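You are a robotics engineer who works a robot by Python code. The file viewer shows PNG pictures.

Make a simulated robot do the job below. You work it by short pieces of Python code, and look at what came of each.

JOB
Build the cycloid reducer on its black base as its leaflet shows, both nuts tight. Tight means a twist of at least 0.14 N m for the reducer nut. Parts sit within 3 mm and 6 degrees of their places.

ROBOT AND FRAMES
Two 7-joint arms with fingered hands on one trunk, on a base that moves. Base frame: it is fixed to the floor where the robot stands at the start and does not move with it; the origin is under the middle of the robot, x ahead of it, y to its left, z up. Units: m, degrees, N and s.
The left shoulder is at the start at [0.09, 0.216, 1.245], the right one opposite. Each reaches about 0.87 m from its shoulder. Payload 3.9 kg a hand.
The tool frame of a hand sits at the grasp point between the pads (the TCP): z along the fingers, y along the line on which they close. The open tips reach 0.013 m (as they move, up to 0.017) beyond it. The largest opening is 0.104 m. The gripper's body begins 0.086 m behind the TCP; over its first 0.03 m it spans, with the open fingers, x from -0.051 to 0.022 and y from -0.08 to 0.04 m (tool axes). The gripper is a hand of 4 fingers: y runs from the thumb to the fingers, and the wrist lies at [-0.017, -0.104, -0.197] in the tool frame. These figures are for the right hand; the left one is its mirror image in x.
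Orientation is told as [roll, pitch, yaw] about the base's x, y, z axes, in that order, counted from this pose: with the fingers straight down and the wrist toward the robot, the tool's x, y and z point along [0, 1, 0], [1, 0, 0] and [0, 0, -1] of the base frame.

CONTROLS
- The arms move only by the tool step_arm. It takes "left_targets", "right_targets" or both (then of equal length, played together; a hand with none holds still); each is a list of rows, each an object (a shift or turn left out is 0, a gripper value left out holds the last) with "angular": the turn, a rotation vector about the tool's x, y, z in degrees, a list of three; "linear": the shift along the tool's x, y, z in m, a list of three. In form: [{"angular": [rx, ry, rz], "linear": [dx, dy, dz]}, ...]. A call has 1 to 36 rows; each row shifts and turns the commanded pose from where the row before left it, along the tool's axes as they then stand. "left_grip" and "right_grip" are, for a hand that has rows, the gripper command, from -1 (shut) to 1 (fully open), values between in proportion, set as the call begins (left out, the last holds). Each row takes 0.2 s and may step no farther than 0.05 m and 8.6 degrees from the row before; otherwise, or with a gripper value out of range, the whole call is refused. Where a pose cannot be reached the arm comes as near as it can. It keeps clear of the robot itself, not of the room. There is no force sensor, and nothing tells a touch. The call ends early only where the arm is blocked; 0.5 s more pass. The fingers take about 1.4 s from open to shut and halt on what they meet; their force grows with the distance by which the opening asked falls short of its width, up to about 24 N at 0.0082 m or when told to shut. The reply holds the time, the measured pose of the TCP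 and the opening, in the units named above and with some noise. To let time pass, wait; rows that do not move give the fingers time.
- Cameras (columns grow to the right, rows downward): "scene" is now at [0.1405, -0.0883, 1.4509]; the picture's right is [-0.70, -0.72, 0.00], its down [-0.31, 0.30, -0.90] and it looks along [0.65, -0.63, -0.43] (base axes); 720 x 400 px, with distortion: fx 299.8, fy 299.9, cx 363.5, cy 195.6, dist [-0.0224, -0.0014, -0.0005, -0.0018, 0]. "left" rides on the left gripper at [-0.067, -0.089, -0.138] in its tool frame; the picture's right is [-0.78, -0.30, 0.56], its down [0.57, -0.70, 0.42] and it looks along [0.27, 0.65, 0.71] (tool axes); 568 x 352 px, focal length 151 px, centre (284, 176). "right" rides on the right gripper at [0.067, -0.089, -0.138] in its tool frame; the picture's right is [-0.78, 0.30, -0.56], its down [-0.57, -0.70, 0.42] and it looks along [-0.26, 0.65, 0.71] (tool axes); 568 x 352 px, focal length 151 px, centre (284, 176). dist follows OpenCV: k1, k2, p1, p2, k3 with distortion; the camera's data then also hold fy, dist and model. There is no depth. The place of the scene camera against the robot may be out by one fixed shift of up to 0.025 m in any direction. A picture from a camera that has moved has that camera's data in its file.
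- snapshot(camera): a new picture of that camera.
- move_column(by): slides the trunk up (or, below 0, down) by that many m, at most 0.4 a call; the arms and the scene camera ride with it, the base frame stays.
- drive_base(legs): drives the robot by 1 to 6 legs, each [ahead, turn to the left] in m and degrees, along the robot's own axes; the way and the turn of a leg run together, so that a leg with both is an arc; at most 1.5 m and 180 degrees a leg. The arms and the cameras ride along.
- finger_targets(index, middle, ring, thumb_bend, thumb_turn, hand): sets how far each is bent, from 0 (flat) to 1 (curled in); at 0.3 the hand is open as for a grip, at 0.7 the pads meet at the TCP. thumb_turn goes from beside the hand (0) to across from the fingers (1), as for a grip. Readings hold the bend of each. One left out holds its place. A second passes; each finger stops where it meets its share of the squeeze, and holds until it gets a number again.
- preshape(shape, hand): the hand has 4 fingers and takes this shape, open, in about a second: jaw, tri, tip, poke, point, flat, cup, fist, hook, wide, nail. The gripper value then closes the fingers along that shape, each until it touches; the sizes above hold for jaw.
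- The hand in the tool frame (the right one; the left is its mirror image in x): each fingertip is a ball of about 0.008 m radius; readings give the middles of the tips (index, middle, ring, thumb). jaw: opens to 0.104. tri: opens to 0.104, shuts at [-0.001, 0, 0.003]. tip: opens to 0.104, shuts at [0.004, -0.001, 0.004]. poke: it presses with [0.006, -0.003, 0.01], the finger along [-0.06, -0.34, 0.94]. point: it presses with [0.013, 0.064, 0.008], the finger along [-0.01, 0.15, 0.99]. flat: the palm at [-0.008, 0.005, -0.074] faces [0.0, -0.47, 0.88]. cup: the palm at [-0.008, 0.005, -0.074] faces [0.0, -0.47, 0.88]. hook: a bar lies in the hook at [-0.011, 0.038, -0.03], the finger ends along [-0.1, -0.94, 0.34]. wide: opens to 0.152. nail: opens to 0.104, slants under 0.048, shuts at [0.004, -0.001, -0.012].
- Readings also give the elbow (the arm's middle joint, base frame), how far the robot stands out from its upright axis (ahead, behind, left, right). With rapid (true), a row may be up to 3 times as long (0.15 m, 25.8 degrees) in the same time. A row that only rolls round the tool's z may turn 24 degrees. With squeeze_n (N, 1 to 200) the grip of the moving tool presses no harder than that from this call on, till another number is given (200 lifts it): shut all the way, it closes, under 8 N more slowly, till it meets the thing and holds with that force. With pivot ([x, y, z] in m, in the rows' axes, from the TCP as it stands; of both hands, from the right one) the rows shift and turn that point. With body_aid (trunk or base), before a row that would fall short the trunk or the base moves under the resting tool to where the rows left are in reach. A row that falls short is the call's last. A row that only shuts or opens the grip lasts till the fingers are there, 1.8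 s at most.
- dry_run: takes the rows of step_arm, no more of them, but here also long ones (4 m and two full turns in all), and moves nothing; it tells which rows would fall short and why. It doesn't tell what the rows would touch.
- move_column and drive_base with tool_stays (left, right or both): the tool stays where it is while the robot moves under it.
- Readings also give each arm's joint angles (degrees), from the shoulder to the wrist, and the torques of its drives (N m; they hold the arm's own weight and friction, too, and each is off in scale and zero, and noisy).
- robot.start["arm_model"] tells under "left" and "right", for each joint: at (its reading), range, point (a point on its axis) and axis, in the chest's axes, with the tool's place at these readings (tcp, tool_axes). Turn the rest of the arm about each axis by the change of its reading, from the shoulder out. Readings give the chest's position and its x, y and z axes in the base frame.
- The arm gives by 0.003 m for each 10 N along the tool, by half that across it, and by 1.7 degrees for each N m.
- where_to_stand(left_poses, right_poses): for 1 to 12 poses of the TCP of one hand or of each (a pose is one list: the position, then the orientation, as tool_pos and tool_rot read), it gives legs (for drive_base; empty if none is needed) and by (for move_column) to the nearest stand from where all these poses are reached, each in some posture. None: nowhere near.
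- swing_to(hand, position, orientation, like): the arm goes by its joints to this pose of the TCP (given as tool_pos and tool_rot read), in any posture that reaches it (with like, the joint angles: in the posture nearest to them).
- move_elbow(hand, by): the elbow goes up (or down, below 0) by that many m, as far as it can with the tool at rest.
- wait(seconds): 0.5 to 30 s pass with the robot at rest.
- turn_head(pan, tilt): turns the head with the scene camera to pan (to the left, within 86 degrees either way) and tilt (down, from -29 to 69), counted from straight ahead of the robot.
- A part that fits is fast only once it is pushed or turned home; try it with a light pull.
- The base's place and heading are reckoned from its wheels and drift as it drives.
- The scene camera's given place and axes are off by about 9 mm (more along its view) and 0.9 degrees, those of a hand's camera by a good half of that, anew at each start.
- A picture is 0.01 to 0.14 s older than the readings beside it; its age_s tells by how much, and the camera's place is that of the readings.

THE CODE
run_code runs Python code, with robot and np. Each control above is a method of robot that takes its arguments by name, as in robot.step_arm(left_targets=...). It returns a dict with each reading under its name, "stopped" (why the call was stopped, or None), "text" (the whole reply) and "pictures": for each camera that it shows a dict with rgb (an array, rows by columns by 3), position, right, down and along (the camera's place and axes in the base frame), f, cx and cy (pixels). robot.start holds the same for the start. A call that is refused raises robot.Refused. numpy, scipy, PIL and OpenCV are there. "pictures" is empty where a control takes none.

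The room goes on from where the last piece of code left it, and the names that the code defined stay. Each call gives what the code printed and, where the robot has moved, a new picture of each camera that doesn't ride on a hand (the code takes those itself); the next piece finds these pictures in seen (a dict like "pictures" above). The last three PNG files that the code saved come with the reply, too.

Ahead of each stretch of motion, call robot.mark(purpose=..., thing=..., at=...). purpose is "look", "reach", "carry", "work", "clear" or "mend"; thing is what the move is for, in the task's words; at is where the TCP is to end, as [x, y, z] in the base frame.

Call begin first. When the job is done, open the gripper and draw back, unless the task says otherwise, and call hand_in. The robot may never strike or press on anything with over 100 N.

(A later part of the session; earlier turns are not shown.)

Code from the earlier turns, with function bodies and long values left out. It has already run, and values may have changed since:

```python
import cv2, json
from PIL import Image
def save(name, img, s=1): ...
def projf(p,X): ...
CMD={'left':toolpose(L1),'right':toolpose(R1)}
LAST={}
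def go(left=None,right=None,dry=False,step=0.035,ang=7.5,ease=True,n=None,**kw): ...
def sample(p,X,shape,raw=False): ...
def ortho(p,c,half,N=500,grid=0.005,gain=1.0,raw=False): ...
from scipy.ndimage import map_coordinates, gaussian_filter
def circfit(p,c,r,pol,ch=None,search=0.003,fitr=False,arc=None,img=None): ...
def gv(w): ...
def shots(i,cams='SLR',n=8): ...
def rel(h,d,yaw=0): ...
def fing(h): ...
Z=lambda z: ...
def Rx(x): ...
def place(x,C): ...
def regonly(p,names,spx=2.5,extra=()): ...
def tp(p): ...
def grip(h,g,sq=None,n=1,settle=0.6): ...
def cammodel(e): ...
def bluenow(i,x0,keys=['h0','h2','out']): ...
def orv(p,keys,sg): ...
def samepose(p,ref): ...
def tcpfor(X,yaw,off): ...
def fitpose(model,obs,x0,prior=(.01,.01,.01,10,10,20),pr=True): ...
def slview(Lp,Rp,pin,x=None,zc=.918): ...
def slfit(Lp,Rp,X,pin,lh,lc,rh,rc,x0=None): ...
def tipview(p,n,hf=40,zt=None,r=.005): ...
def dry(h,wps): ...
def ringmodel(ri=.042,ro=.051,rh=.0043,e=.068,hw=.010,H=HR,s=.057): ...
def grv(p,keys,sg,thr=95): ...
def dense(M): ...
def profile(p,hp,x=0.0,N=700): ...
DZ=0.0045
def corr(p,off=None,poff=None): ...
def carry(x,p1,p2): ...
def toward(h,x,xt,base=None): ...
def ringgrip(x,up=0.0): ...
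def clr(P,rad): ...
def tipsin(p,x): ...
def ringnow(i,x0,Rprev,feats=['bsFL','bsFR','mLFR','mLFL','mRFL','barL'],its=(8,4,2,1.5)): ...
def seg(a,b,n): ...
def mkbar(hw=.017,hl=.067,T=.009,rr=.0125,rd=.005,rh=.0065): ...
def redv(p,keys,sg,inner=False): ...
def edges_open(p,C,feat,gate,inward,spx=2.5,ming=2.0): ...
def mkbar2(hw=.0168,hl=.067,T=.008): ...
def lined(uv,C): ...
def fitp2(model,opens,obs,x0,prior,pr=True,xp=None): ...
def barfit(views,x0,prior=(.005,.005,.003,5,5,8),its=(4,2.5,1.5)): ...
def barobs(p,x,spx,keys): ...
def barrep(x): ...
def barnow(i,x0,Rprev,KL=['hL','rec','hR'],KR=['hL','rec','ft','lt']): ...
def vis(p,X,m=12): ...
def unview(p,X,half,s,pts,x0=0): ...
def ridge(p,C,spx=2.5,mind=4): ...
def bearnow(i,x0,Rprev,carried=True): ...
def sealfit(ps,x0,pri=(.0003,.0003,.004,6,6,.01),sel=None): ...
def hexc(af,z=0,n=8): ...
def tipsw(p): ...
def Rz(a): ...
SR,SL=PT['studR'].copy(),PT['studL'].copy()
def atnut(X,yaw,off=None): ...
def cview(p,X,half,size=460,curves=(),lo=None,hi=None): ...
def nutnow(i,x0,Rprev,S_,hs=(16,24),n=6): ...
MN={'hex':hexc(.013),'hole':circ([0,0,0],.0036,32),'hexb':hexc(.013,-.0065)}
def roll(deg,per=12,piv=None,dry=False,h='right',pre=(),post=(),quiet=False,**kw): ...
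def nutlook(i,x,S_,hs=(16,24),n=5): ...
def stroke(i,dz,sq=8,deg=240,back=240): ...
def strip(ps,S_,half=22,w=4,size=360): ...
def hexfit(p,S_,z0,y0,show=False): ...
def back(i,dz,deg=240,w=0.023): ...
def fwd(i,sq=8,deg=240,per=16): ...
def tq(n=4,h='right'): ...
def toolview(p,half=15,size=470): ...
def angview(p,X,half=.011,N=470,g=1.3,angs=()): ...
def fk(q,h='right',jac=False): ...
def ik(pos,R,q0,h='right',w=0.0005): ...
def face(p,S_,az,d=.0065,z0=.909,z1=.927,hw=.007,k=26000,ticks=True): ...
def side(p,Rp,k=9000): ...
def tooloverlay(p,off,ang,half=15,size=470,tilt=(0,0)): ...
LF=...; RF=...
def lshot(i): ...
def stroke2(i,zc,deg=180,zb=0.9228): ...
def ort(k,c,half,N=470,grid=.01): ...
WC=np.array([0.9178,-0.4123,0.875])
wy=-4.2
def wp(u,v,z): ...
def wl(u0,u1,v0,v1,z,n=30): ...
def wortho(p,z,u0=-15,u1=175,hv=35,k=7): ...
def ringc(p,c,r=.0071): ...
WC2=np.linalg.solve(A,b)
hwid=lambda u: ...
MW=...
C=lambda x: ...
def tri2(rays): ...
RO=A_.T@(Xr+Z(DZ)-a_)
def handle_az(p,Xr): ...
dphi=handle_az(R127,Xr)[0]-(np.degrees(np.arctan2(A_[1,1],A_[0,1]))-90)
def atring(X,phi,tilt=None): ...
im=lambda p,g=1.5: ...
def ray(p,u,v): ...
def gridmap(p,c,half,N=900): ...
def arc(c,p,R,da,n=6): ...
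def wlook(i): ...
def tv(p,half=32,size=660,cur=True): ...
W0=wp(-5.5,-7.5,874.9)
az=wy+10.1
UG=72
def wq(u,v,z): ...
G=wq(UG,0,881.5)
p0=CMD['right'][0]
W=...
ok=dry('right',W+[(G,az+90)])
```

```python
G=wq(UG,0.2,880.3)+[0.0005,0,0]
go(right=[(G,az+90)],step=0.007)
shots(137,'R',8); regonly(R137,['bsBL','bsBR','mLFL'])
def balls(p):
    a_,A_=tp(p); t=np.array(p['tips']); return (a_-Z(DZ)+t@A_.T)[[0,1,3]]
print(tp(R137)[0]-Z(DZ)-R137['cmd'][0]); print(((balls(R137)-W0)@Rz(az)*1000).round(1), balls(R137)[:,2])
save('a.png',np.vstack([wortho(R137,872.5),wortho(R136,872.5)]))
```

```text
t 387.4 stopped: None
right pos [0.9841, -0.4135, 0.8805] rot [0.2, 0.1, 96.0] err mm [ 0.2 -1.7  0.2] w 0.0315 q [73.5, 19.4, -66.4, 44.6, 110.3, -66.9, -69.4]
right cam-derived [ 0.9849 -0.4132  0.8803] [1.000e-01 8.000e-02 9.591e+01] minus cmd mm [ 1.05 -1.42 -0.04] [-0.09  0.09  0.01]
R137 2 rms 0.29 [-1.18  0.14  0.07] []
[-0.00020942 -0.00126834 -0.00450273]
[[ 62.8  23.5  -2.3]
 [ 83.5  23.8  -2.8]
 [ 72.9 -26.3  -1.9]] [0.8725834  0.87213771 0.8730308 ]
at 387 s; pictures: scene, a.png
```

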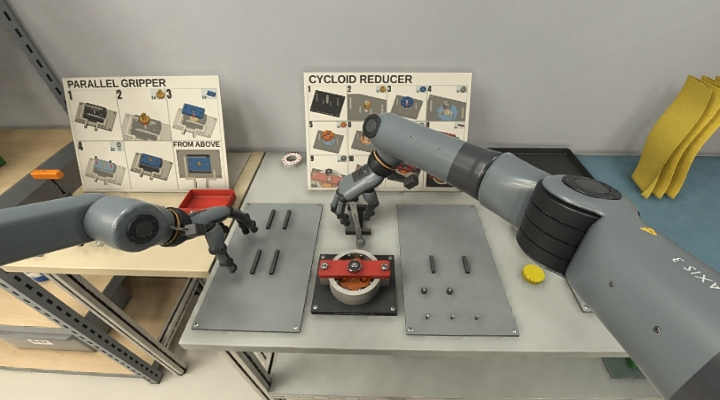

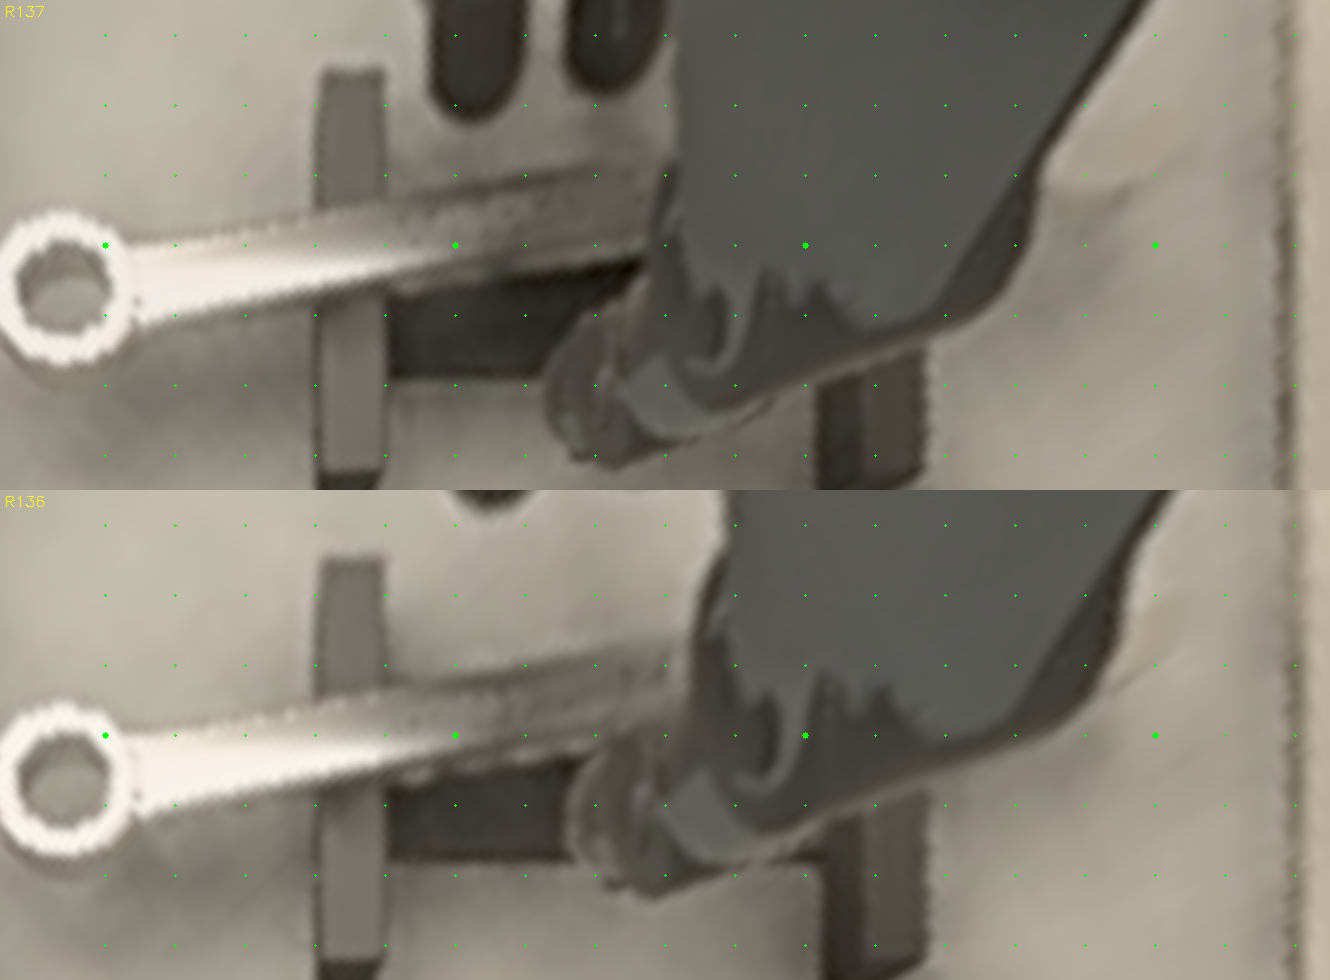

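```python
grip('right',-1,sq=6)
shots(138,'SLR',8); regonly(L138,LF); samepose(R138,R137)
print(((balls(R138)-W0)@Rz(az)*1000).round(1), LAST['right_width'])
save('a.png',np.vstack([wortho(R137,872.5),wortho(R138,872.5)]))
save('b.png',np.hstack([cview(L136,np.array([0.97,-0.416,0.872]),45,700),cview(L138,np.array([0.97,-0.416,0.872]),45,700)]))
save('c.png',np.hstack([cview(S138,np.array([0.97,-0.414,0.872]),30,700),tv(R138,32,700)]))
```

```text
t 389.8 stopped: None
right pos [0.9841, -0.4135, 0.8807] rot [0.2, 0.1, 96.0] err mm [ 0.2 -1.7  0.4] w 0.0076 q [73.5, 19.4, -66.4, 44.7, 110.3, -66.9, -69.4]
tips [[0.0084, 0.0103, 0.0054], [-0.0102, 0.0125, 0.0045], [-0.0299, -0.0056, -0.0631], [-0.0011, -0.0154, 0.0029]] bend [0.67, 0.67, 1.0, 0.65, 1.0] tq [20.6, 3.74, 7.47, 1.93, -0.14, 0.14, -0.13]
left cam-derived [ 0.8902 -0.1686  0.9062] [-17.79   0.02  -6.09] minus cmd mm [-0.48 -0.27  0.17] [ 0.21 -0.   -0.09]
right cam-derived [ 0.9849 -0.4132  0.8805] [1.000e-01 7.000e-02 9.591e+01] minus cmd mm [ 1.04 -1.4   0.17] [-0.08  0.09  0.01]
L138 2 rms 0.15 [ 0.3  -0.13  0.12] []
[[ 63.7   9.2  -4.5]
 [ 82.3  11.4  -3.6]
 [ 73.3 -16.5  -2. ]] 0.0076
at 390 s; pictures: scene, a.png, b.png, c.png
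```

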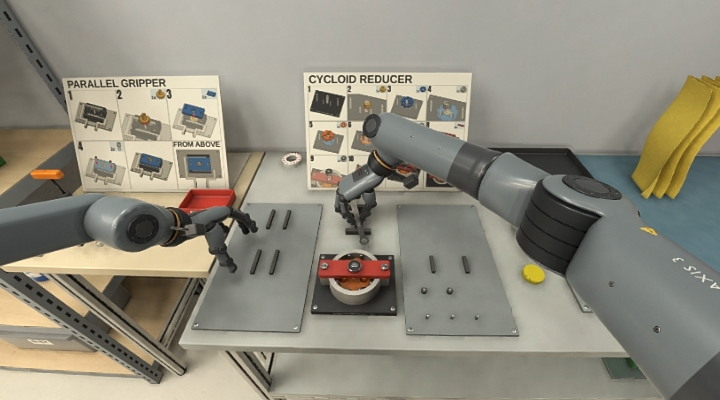

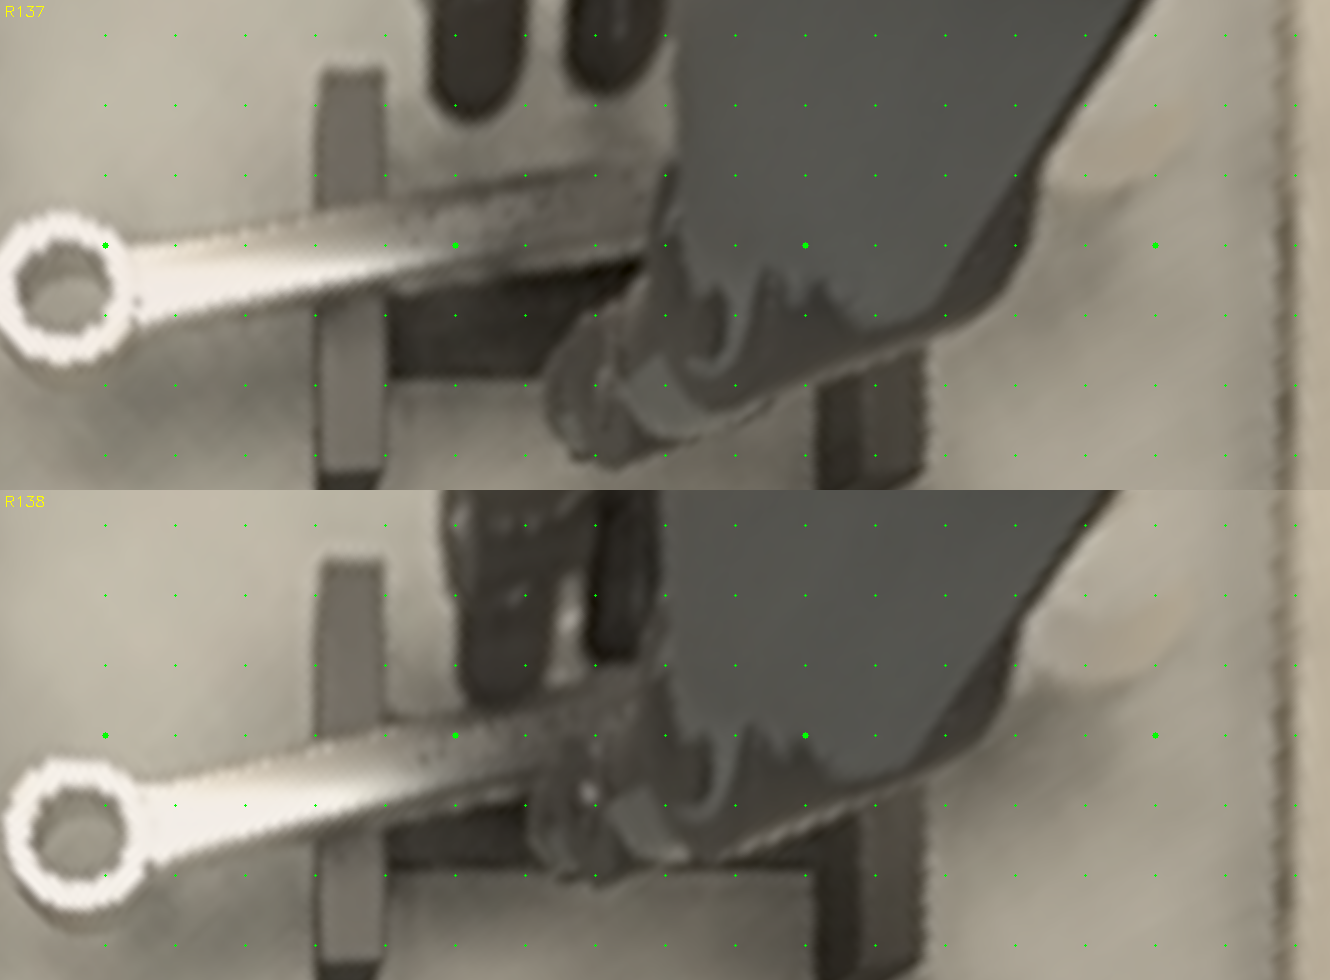

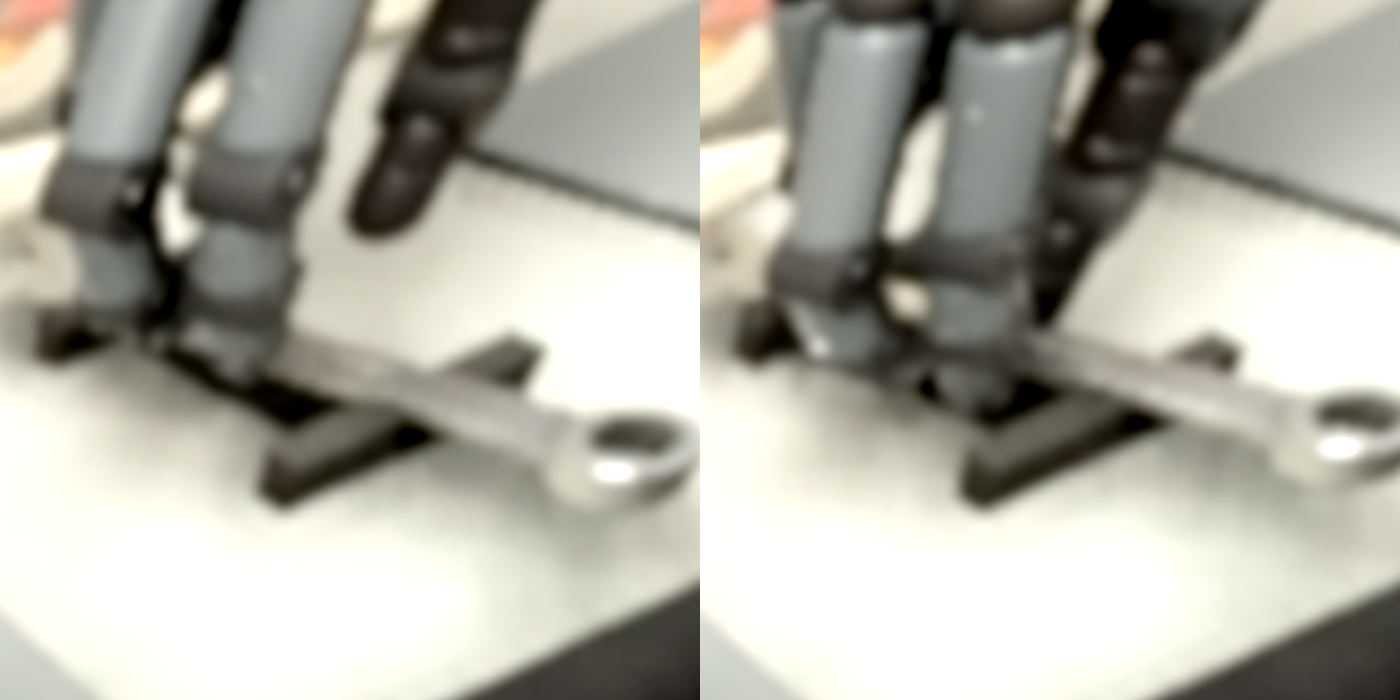

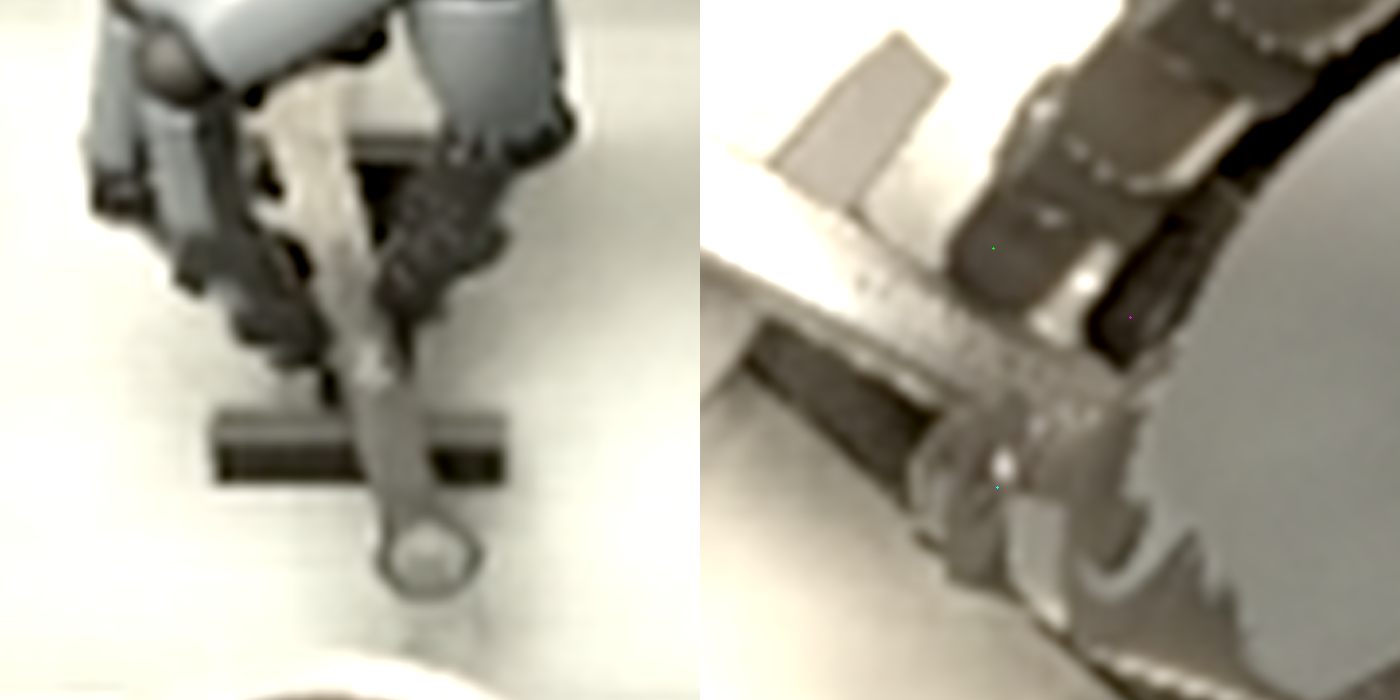

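```python
robot.mark(purpose='carry',thing='wrench',at=list(map(float,CMD['right'][0]+[0,0,0.01])))
go(right=[rel('right',[0,0,0.010])],step=0.004); fing('right')
shots(139,'SLR',8); regonly(L139,LF); regonly(R139,['bsBL','bsBR','mLFL'])
r=robot.wait(seconds=1.5); LAST.update(r); fing('right'); print(r['right_width'])
shots(140,'R',8); samepose(R140,R139)
def raw(p,x0=195,x1=325,y0=150,y1=280,s=5): return np.array(Image.fromarray(np.ascontiguousarray(im(p,1.3)[y0:y1,x0:x1])).resize(((x1-x0)*s,(y1-y0)*s),Image.LANCZOS))
a,b,c=[raw(p,s=4) for p in (R138,R139,R140)]
save('a.png',np.hstack([a,b,c]))
save('b.png',np.hstack([cview(L138,np.array([0.97,-0.416,0.872]),45,700),cview(L139,np.array([0.97,-0.416,0.872]),45,700)]))
save('c.png',np.hstack([cview(S138,np.array([0.97,-0.414,0.872]),30,700),cview(S139,np.array([0.97,-0.414,0.872]),30,700)]))
```

```text
t 391.0 stopped: None
right pos [0.9853, -0.411, 0.8907] rot [0.2, 0.1, 96.0] err mm [1.4 0.8 0.4] w 0.0073 q [74.9, 20.6, -68.1, 46.1, 112.4, -66.6, -68.5]
tips [[0.0084, 0.0103, 0.0054], [-0.0102, 0.0125, 0.0045], [-0.0303, -0.005, -0.0648], [-0.0011, -0.0154, 0.0029]] bend [0.67, 0.67, 1.0, 0.65, 1.0] tq [21.35, 4.5, 8.1, 1.77, -0.05, 0.17, -0.13]
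left cam-derived [ 0.8904 -0.1686  0.9062] [-17.79   0.02  -6.09] minus cmd mm [-0.28 -0.27  0.17] [ 0.21 -0.   -0.09]
right cam-derived [ 0.9845 -0.4123  0.8907] [ 0.25  0.12 95.97] minus cmd mm [ 0.68 -0.49  0.42] [-0.15  0.24  0.07]
L139 2 rms 0.16 [ 0.27 -0.1   0.14] []
R139 3 rms 0.28 [-0.17 -0.01 -0.41] []
tips [[0.0084, 0.0103, 0.0054], [-0.0102, 0.0125, 0.0045], [-0.0303, -0.005, -0.0648], [-0.0011, -0.0154, 0.0029]] bend [0.67, 0.67, 1.0, 0.65, 1.0] tq [21.23, 3.93, 8.03, 1.83, -0.06, 0.2, -0.12]
0.0073
right cam-derived [ 0.9846 -0.4124  0.8906] [ 0.24  0.12 95.96] minus cmd mm [ 0.72 -0.59  0.34] [-0.14  0.23  0.06]
at 393 s; pictures: scene, a.png, b.png, c.png
```

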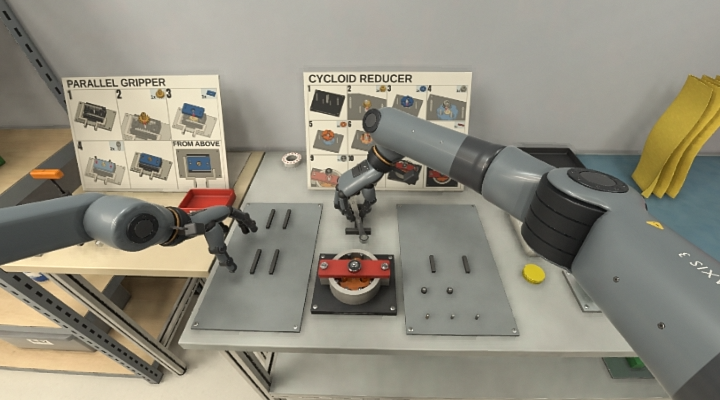

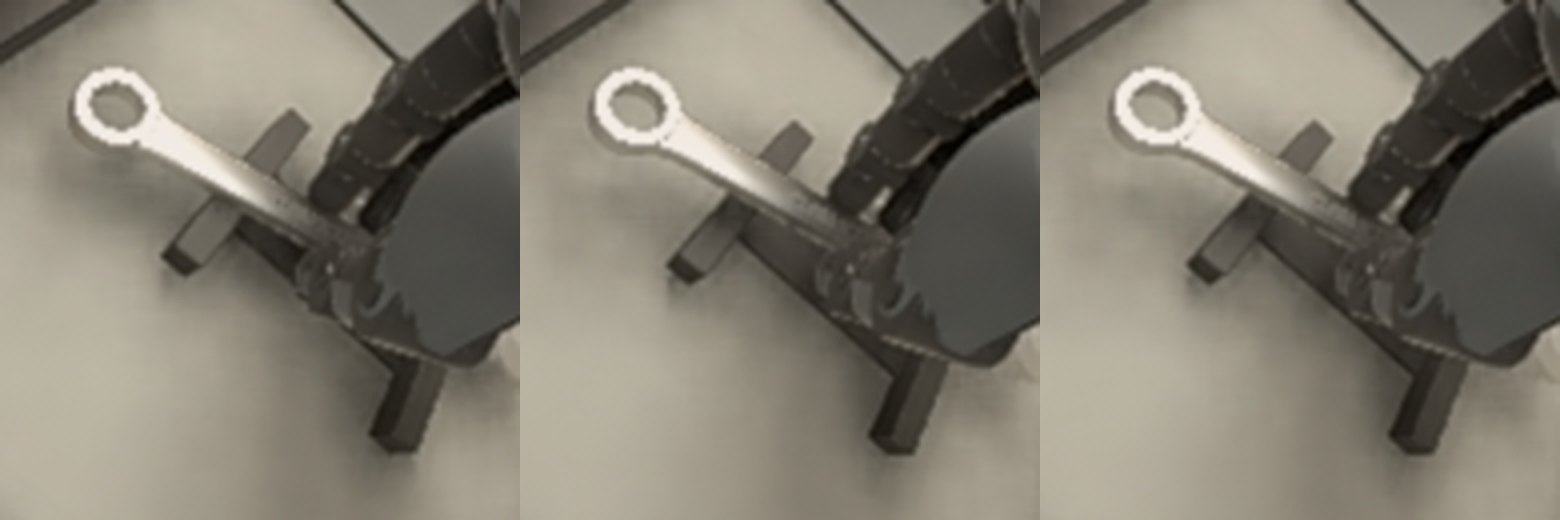

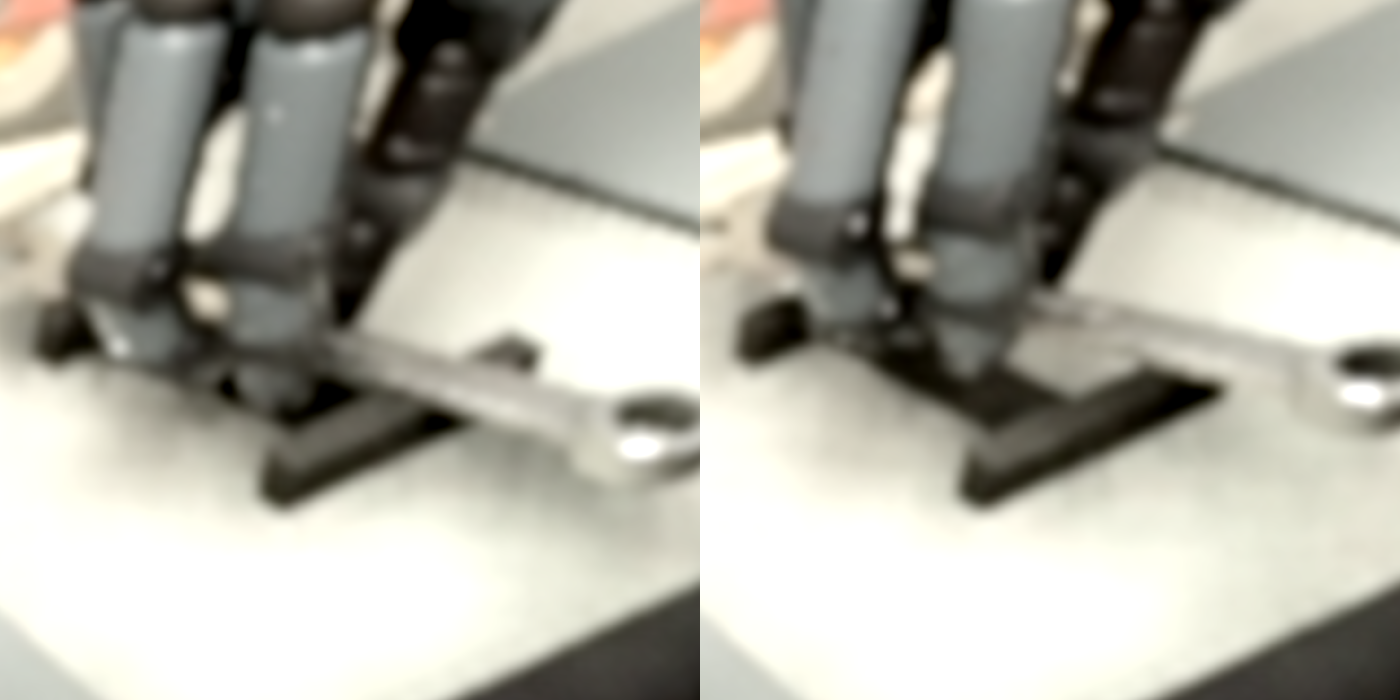

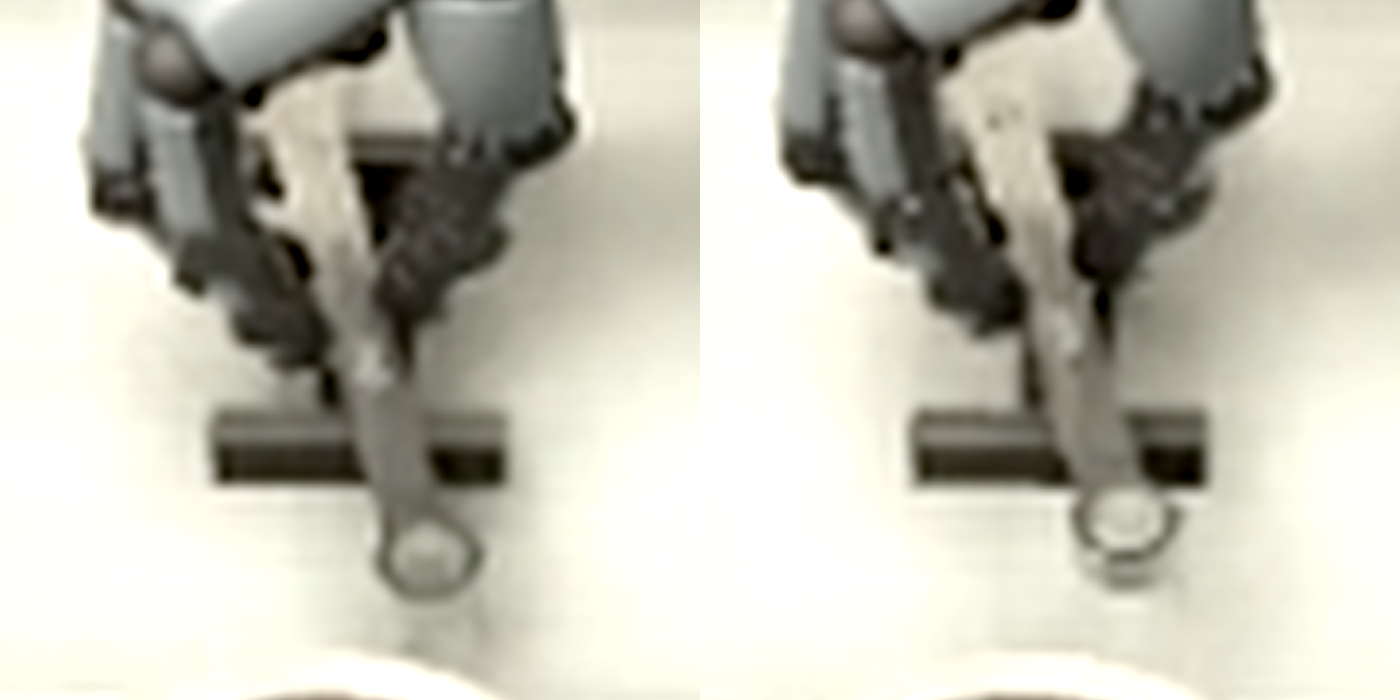

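```python
print({k:np.array(v).shape for k,v in MW.items()}, {k:np.array(v).shape for k,v in MN.items()})
print(corr(L139)['position'], corr(R139)['position'])
print(RO,dphi)
save('a.png',np.hstack([ortho(R138,wp(-4,-15,874.9),.016,640,0.005),ortho(R137,wp(-5.5,-7.5,874.9),.016,640,0.005)]))
```

```text
{'in': (36, 3), 'out': (48, 3), 'bot': (48, 3), 'inb': (36, 3), 'hl': (40, 3), 'hr': (40, 3)} {'hex': (48, 3), 'hole': (32, 3), 'hexb': (48, 3)}
[ 0.79523974 -0.17696788  1.05873528] [ 0.92956741 -0.50750558  1.0299697 ]
[ 0.0630807   0.00413698 -0.0039142 ] -3.6134921570934617
at 393 s; pictures: a.png
```

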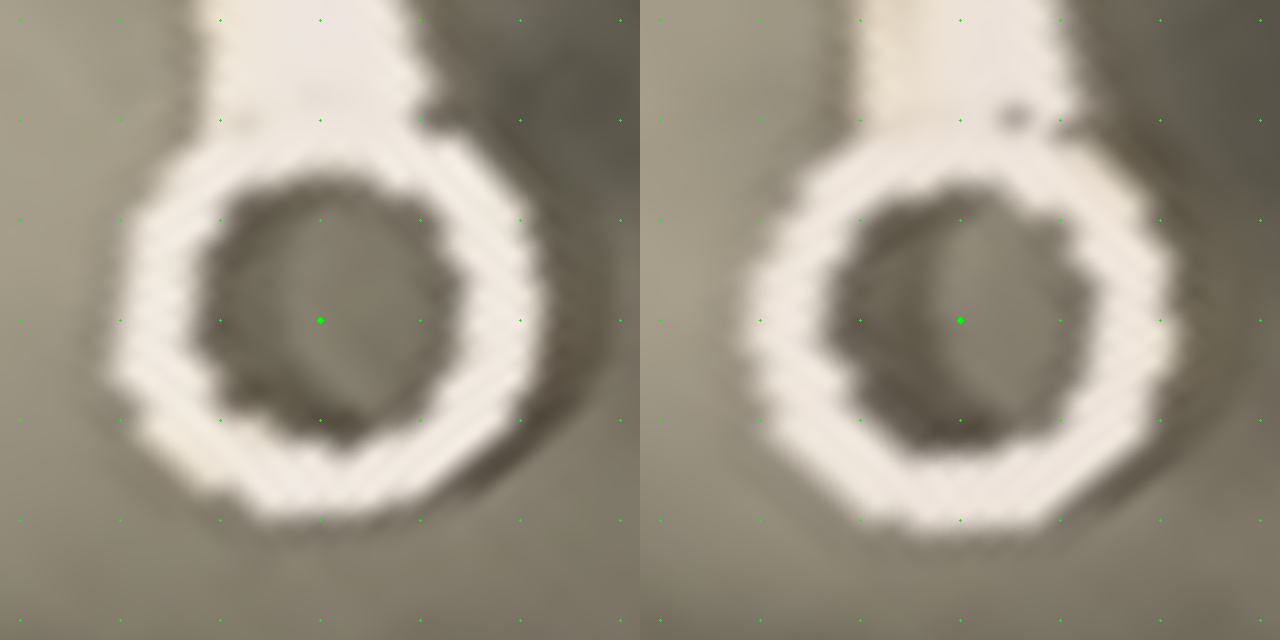

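```python
def ringfit(p,c):
    a=circfit(p,c,.0068,-1,search=.0015,fitr=True); b=circfit(p,c,.0106,+1,search=.0015,fitr=True)
    return a[0],a[1],b[0],b[1]
for p,c in((R137,wp(-5.5,-7.5,874.9)),(R138,wp(-3.5,-15,874.9))):
    a=ringfit(p,c); print(p['name'],[np.round(np.array(x)*1000,2) for x in a])
X138=ringfit(R138,wp(-3.5,-15,874.9))[0]
def intool(p,X): a_,A_=tp(p); return A_.T@(X-(a_-Z(DZ)))
def fromtool(p,x): a_,A_=tp(p); return a_-Z(DZ)+A_@x
RO=intool(R138,X138); print('RO',RO*1000)
for p in (R139,R140):
    X=fromtool(p,RO); a=ringfit(p,X); print(p['name'],((a[0]-X)*1000).round(2),intool(p,a[0])*1000)
# handle heading from edges
def hedge(p,X,az0,z):
    us=np.arange(14,56,2.); vs=np.arange(-12,12,.1); out=[]
    for u in us:
        P=np.r_[X[:2],z]+np.c_[np.full(len(vs),u),vs,0*vs]/1000@Rz(az0).T; uv=projf(corr(p),P); g=map_coordinates(p['f32'].mean(2),[uv[:,1],uv[:,0]],order=3); out.append(g)
    return us,vs,np.array(out)
def strip(p,X,az0,z,u0=-14,u1=90,hv=16,k=12):
    u=np.arange(u0,u1,1/k); v=np.arange(hv,-hv,-1/k); U,V=np.meshgrid(u,v); P=np.r_[X[:2],z]+np.c_[U.ravel(),V.ravel(),0*U.ravel()]/1000@Rz(az0).T
    I=np.ascontiguousarray((np.clip(sample(p,P,U.shape,False),0,255)/255)**.9*255).astype(np.uint8)
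    for uu in range(-10,u1,5):
        for vv in (-7,-5,0,5,7): cv2.circle(I,(int((uu-u0)*k),int((hv-vv)*k)),2 if vv==0 else 1,(0,255,0),-1)
    return I
X137=ringfit(R137,wp(-5.5,-7.5,874.9))[0]
save('a.png',np.vstack([strip(R137,X137,az,.8725),strip(R138,X138,az+4,.8725)]))
g=balls(R138); gm=(g[0]*.3+g[1]*.2+g[2]*.5); d=gm-X138; print('az by tips',np.degrees(np.arctan2(d[1],d[0])))
X139=fromtool(R139,RO); x=np.r_[X139,0,0,az+4]
save('b.png',np.hstack([cview(L139,X139,14,600,C(x)),cview(S139,X139,14,600,C(x))]))
```

```text
R137 [array([ 911.71, -419.35,  874.9 ]), np.float64(6.79), array([ 911.53, -419.4 ,  874.9 ]), np.float64(10.42)]
R138 [array([ 913.25, -427.41,  874.9 ]), np.float64(6.82), array([ 913.25, -427.42,  874.9 ]), np.float64(10.45)]
RO [71.50512354 -7.02743727  1.06360473]
R139 [ 0.24 -0.01  0.  ] [71.27107845 -7.06475844  1.06268437]
R140 [0.24 0.04 0.  ] [71.26319786 -7.01595834  1.0625192 ]
az by tips 9.843203828489635
at 393 s; pictures: a.png, b.png
```

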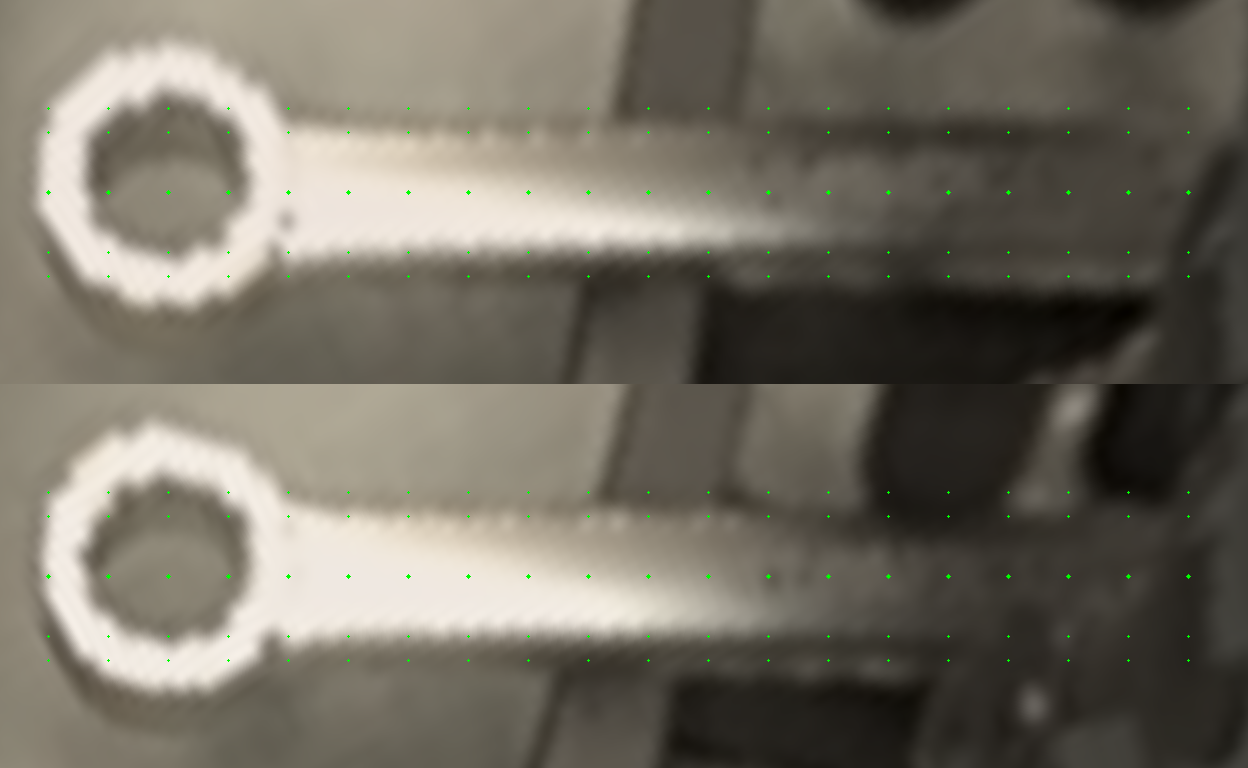

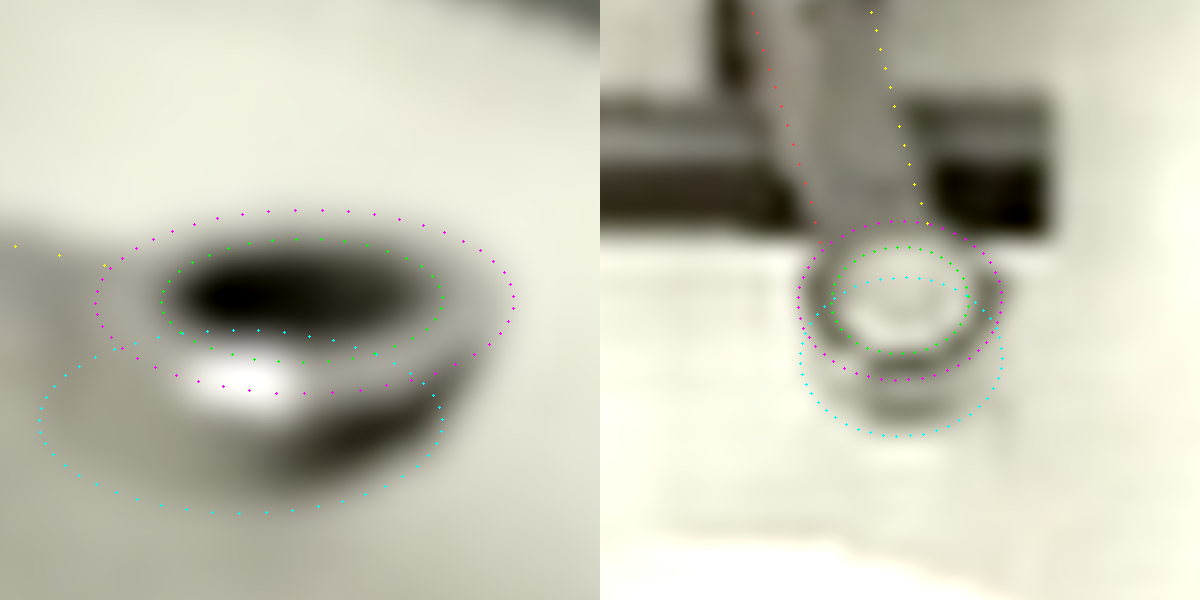

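```python
RO=np.array([.0713,-.00705,.00106]); dphi=3.95
xl=hexfit(L139,SL,.9198,6); xl2=hexfit(R139,SL,.9198,6); xr=hexfit(R139,SR,.9193,20); xr2=hexfit(R136,SR,.9193,20)
NC=lambda x:[place(x,MN['hex'])]
save('a.png',np.hstack([cview(L139,xl[:3],11,480,NC(xl)),cview(R139,xl2[:3],9,480,NC(xl2)),cview(R139,xr[:3],26,480,NC(xr))]))
save('b.png',np.hstack([angview(L139,xl[:3],angs=[xl[5]]),angview(R139,xr[:3],angs=[xr[5]]),angview(R136,xr2[:3],angs=[xr2[5]])]))
X0=fromtool(R139,RO)
WA=[atring(X0+[0,0,.02],11),atring(np.r_[0.895,-0.410,.934],16),atring(np.r_[0.85,-0.370,.939],28),atring(np.r_[SL[:2],.935],36)]
dry('right',WA+[atring(np.r_[SL[:2],.9228],f) for f in (36,6,-24,-54,-24,6,36,66)])
print(LAST['right_joint angles'])
```

```text
L139 top 919.78 flats 8.4 dx -0.07 score 80
R139 top 920.98 flats 10.6 dx 0.38 score 86
R139 top 921.42 flats 19.2 dx 0.8 score 130
R136 top 920.72 flats 19.2 dx 0.49 score 144
every row is in reach
[74.9, 20.6, -68.1, 46.0, 112.4, -66.6, -68.5]
at 393 s; pictures: scene, a.png, b.png
```

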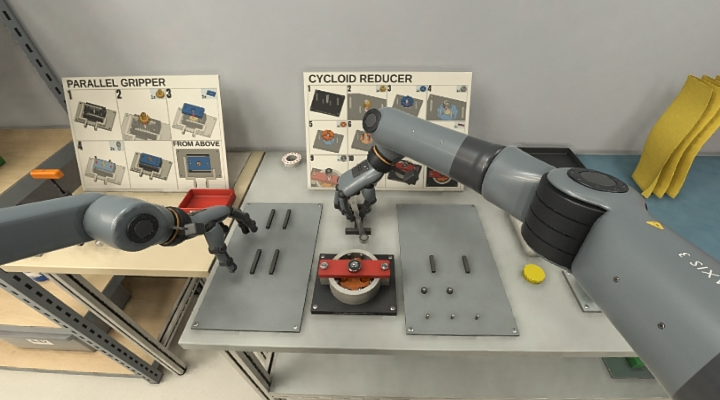

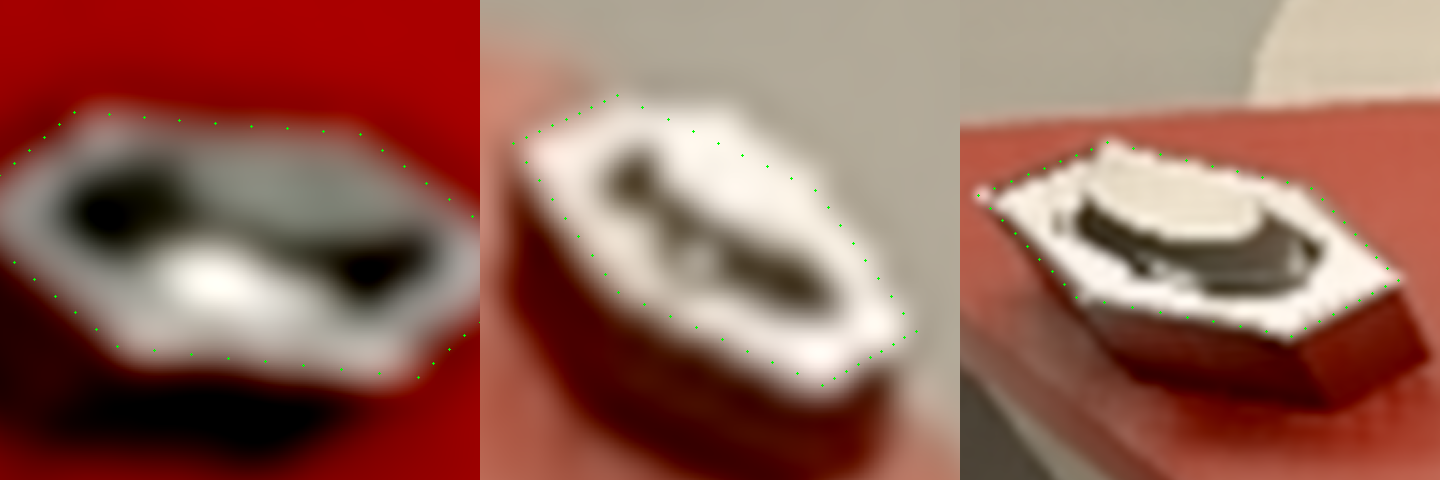

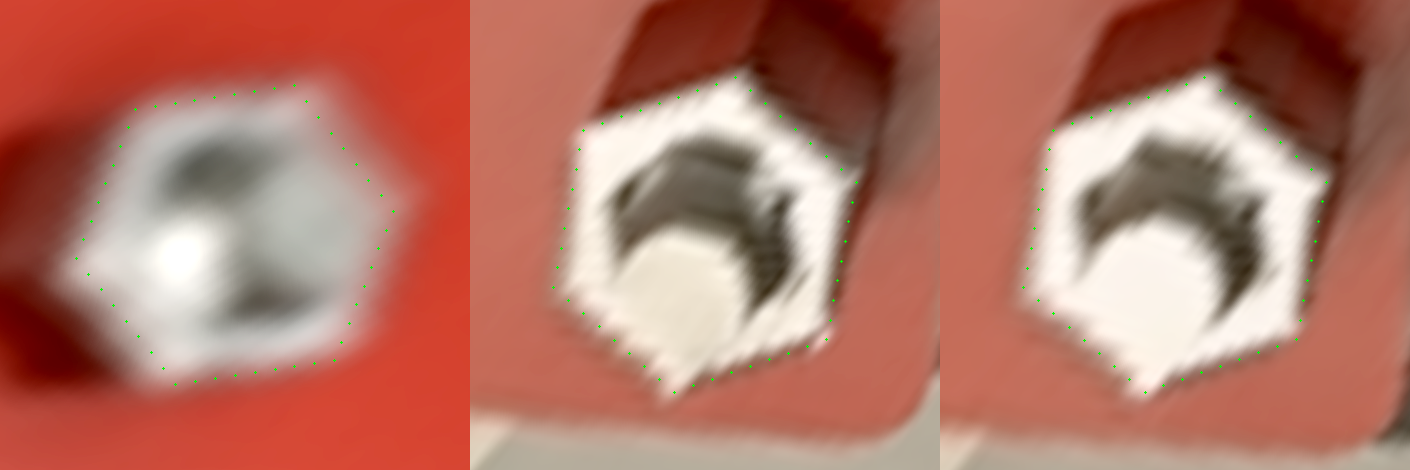

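```python
PH=39
WA=[atring(X0+[0,0,.02],11),atring(np.r_[0.895,-0.410,.934],16),atring(np.r_[0.85,-0.370,.939],29),atring(np.r_[SL[:2],.935],PH)]
robot.mark(purpose='carry',thing='wrench',at=list(map(float,WA[-1][0])))
go(right=WA,step=0.016,ang=4); fing('right')
shots(141,'SLR',8); regonly(L141,LF); print(RF); regonly(R141,RF)
X=fromtool(R141,RO); print('ring',X,(X-SL)*1000); x=np.r_[X,0,0,PH]
save('a.png',np.hstack([cview(L141,X-Z(.007),22,700,C(x)+NC(xl)),cview(R141,X-Z(.007),22,700,C(x)+NC(xl))]))
save('b.png',np.vstack([im(L141,1.3),im(R141,1.3)]),2)
```

```text
t 395.8 stopped: None
right pos [0.8776, -0.303, 0.9418] rot [0.1, 0.1, 124.9] err mm [ 0.4 -1.1  1.2] w 0.0067 q [79.1, 16.5, -68.5, 62.2, 113.6, -75.6, -72.2]
tips [[0.0084, 0.0103, 0.0054], [-0.0102, 0.0125, 0.0045], [-0.0298, -0.0038, -0.0642], [-0.0003, -0.0144, 0.0027]] bend [0.67, 0.67, 1.0, 0.65, 1.0] tq [19.21, 3.48, 9.71, 1.86, 0.11, 0.19, -0.07]
left cam-derived [ 0.8904 -0.1686  0.9061] [-17.8    0.03  -6.09] minus cmd mm [-0.3  -0.28  0.06] [ 0.21  0.   -0.09]
right cam-derived [ 0.878  -0.3021  0.9407] [7.0000e-02 1.1000e-01 1.2478e+02] minus cmd mm [ 0.8  -0.28  0.18] [-0.14 -0.01 -0.27]
L141 2 rms 0.12 [ 0.22 -0.15  0.11] []
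['bsBL', 'bsBR', 'bsFL', 'bsFR', 'mLFR', 'mLFL', 'mRFL', 'mRFR']
R141 6 rms 0.38 [-0.41 -0.29 -0.97] []
ring [ 0.82296746 -0.34895689  0.93431358] [ 0.0812518  -0.38059002 11.5494079 ]
at 396 s; pictures: scene, a.png, b.png
```

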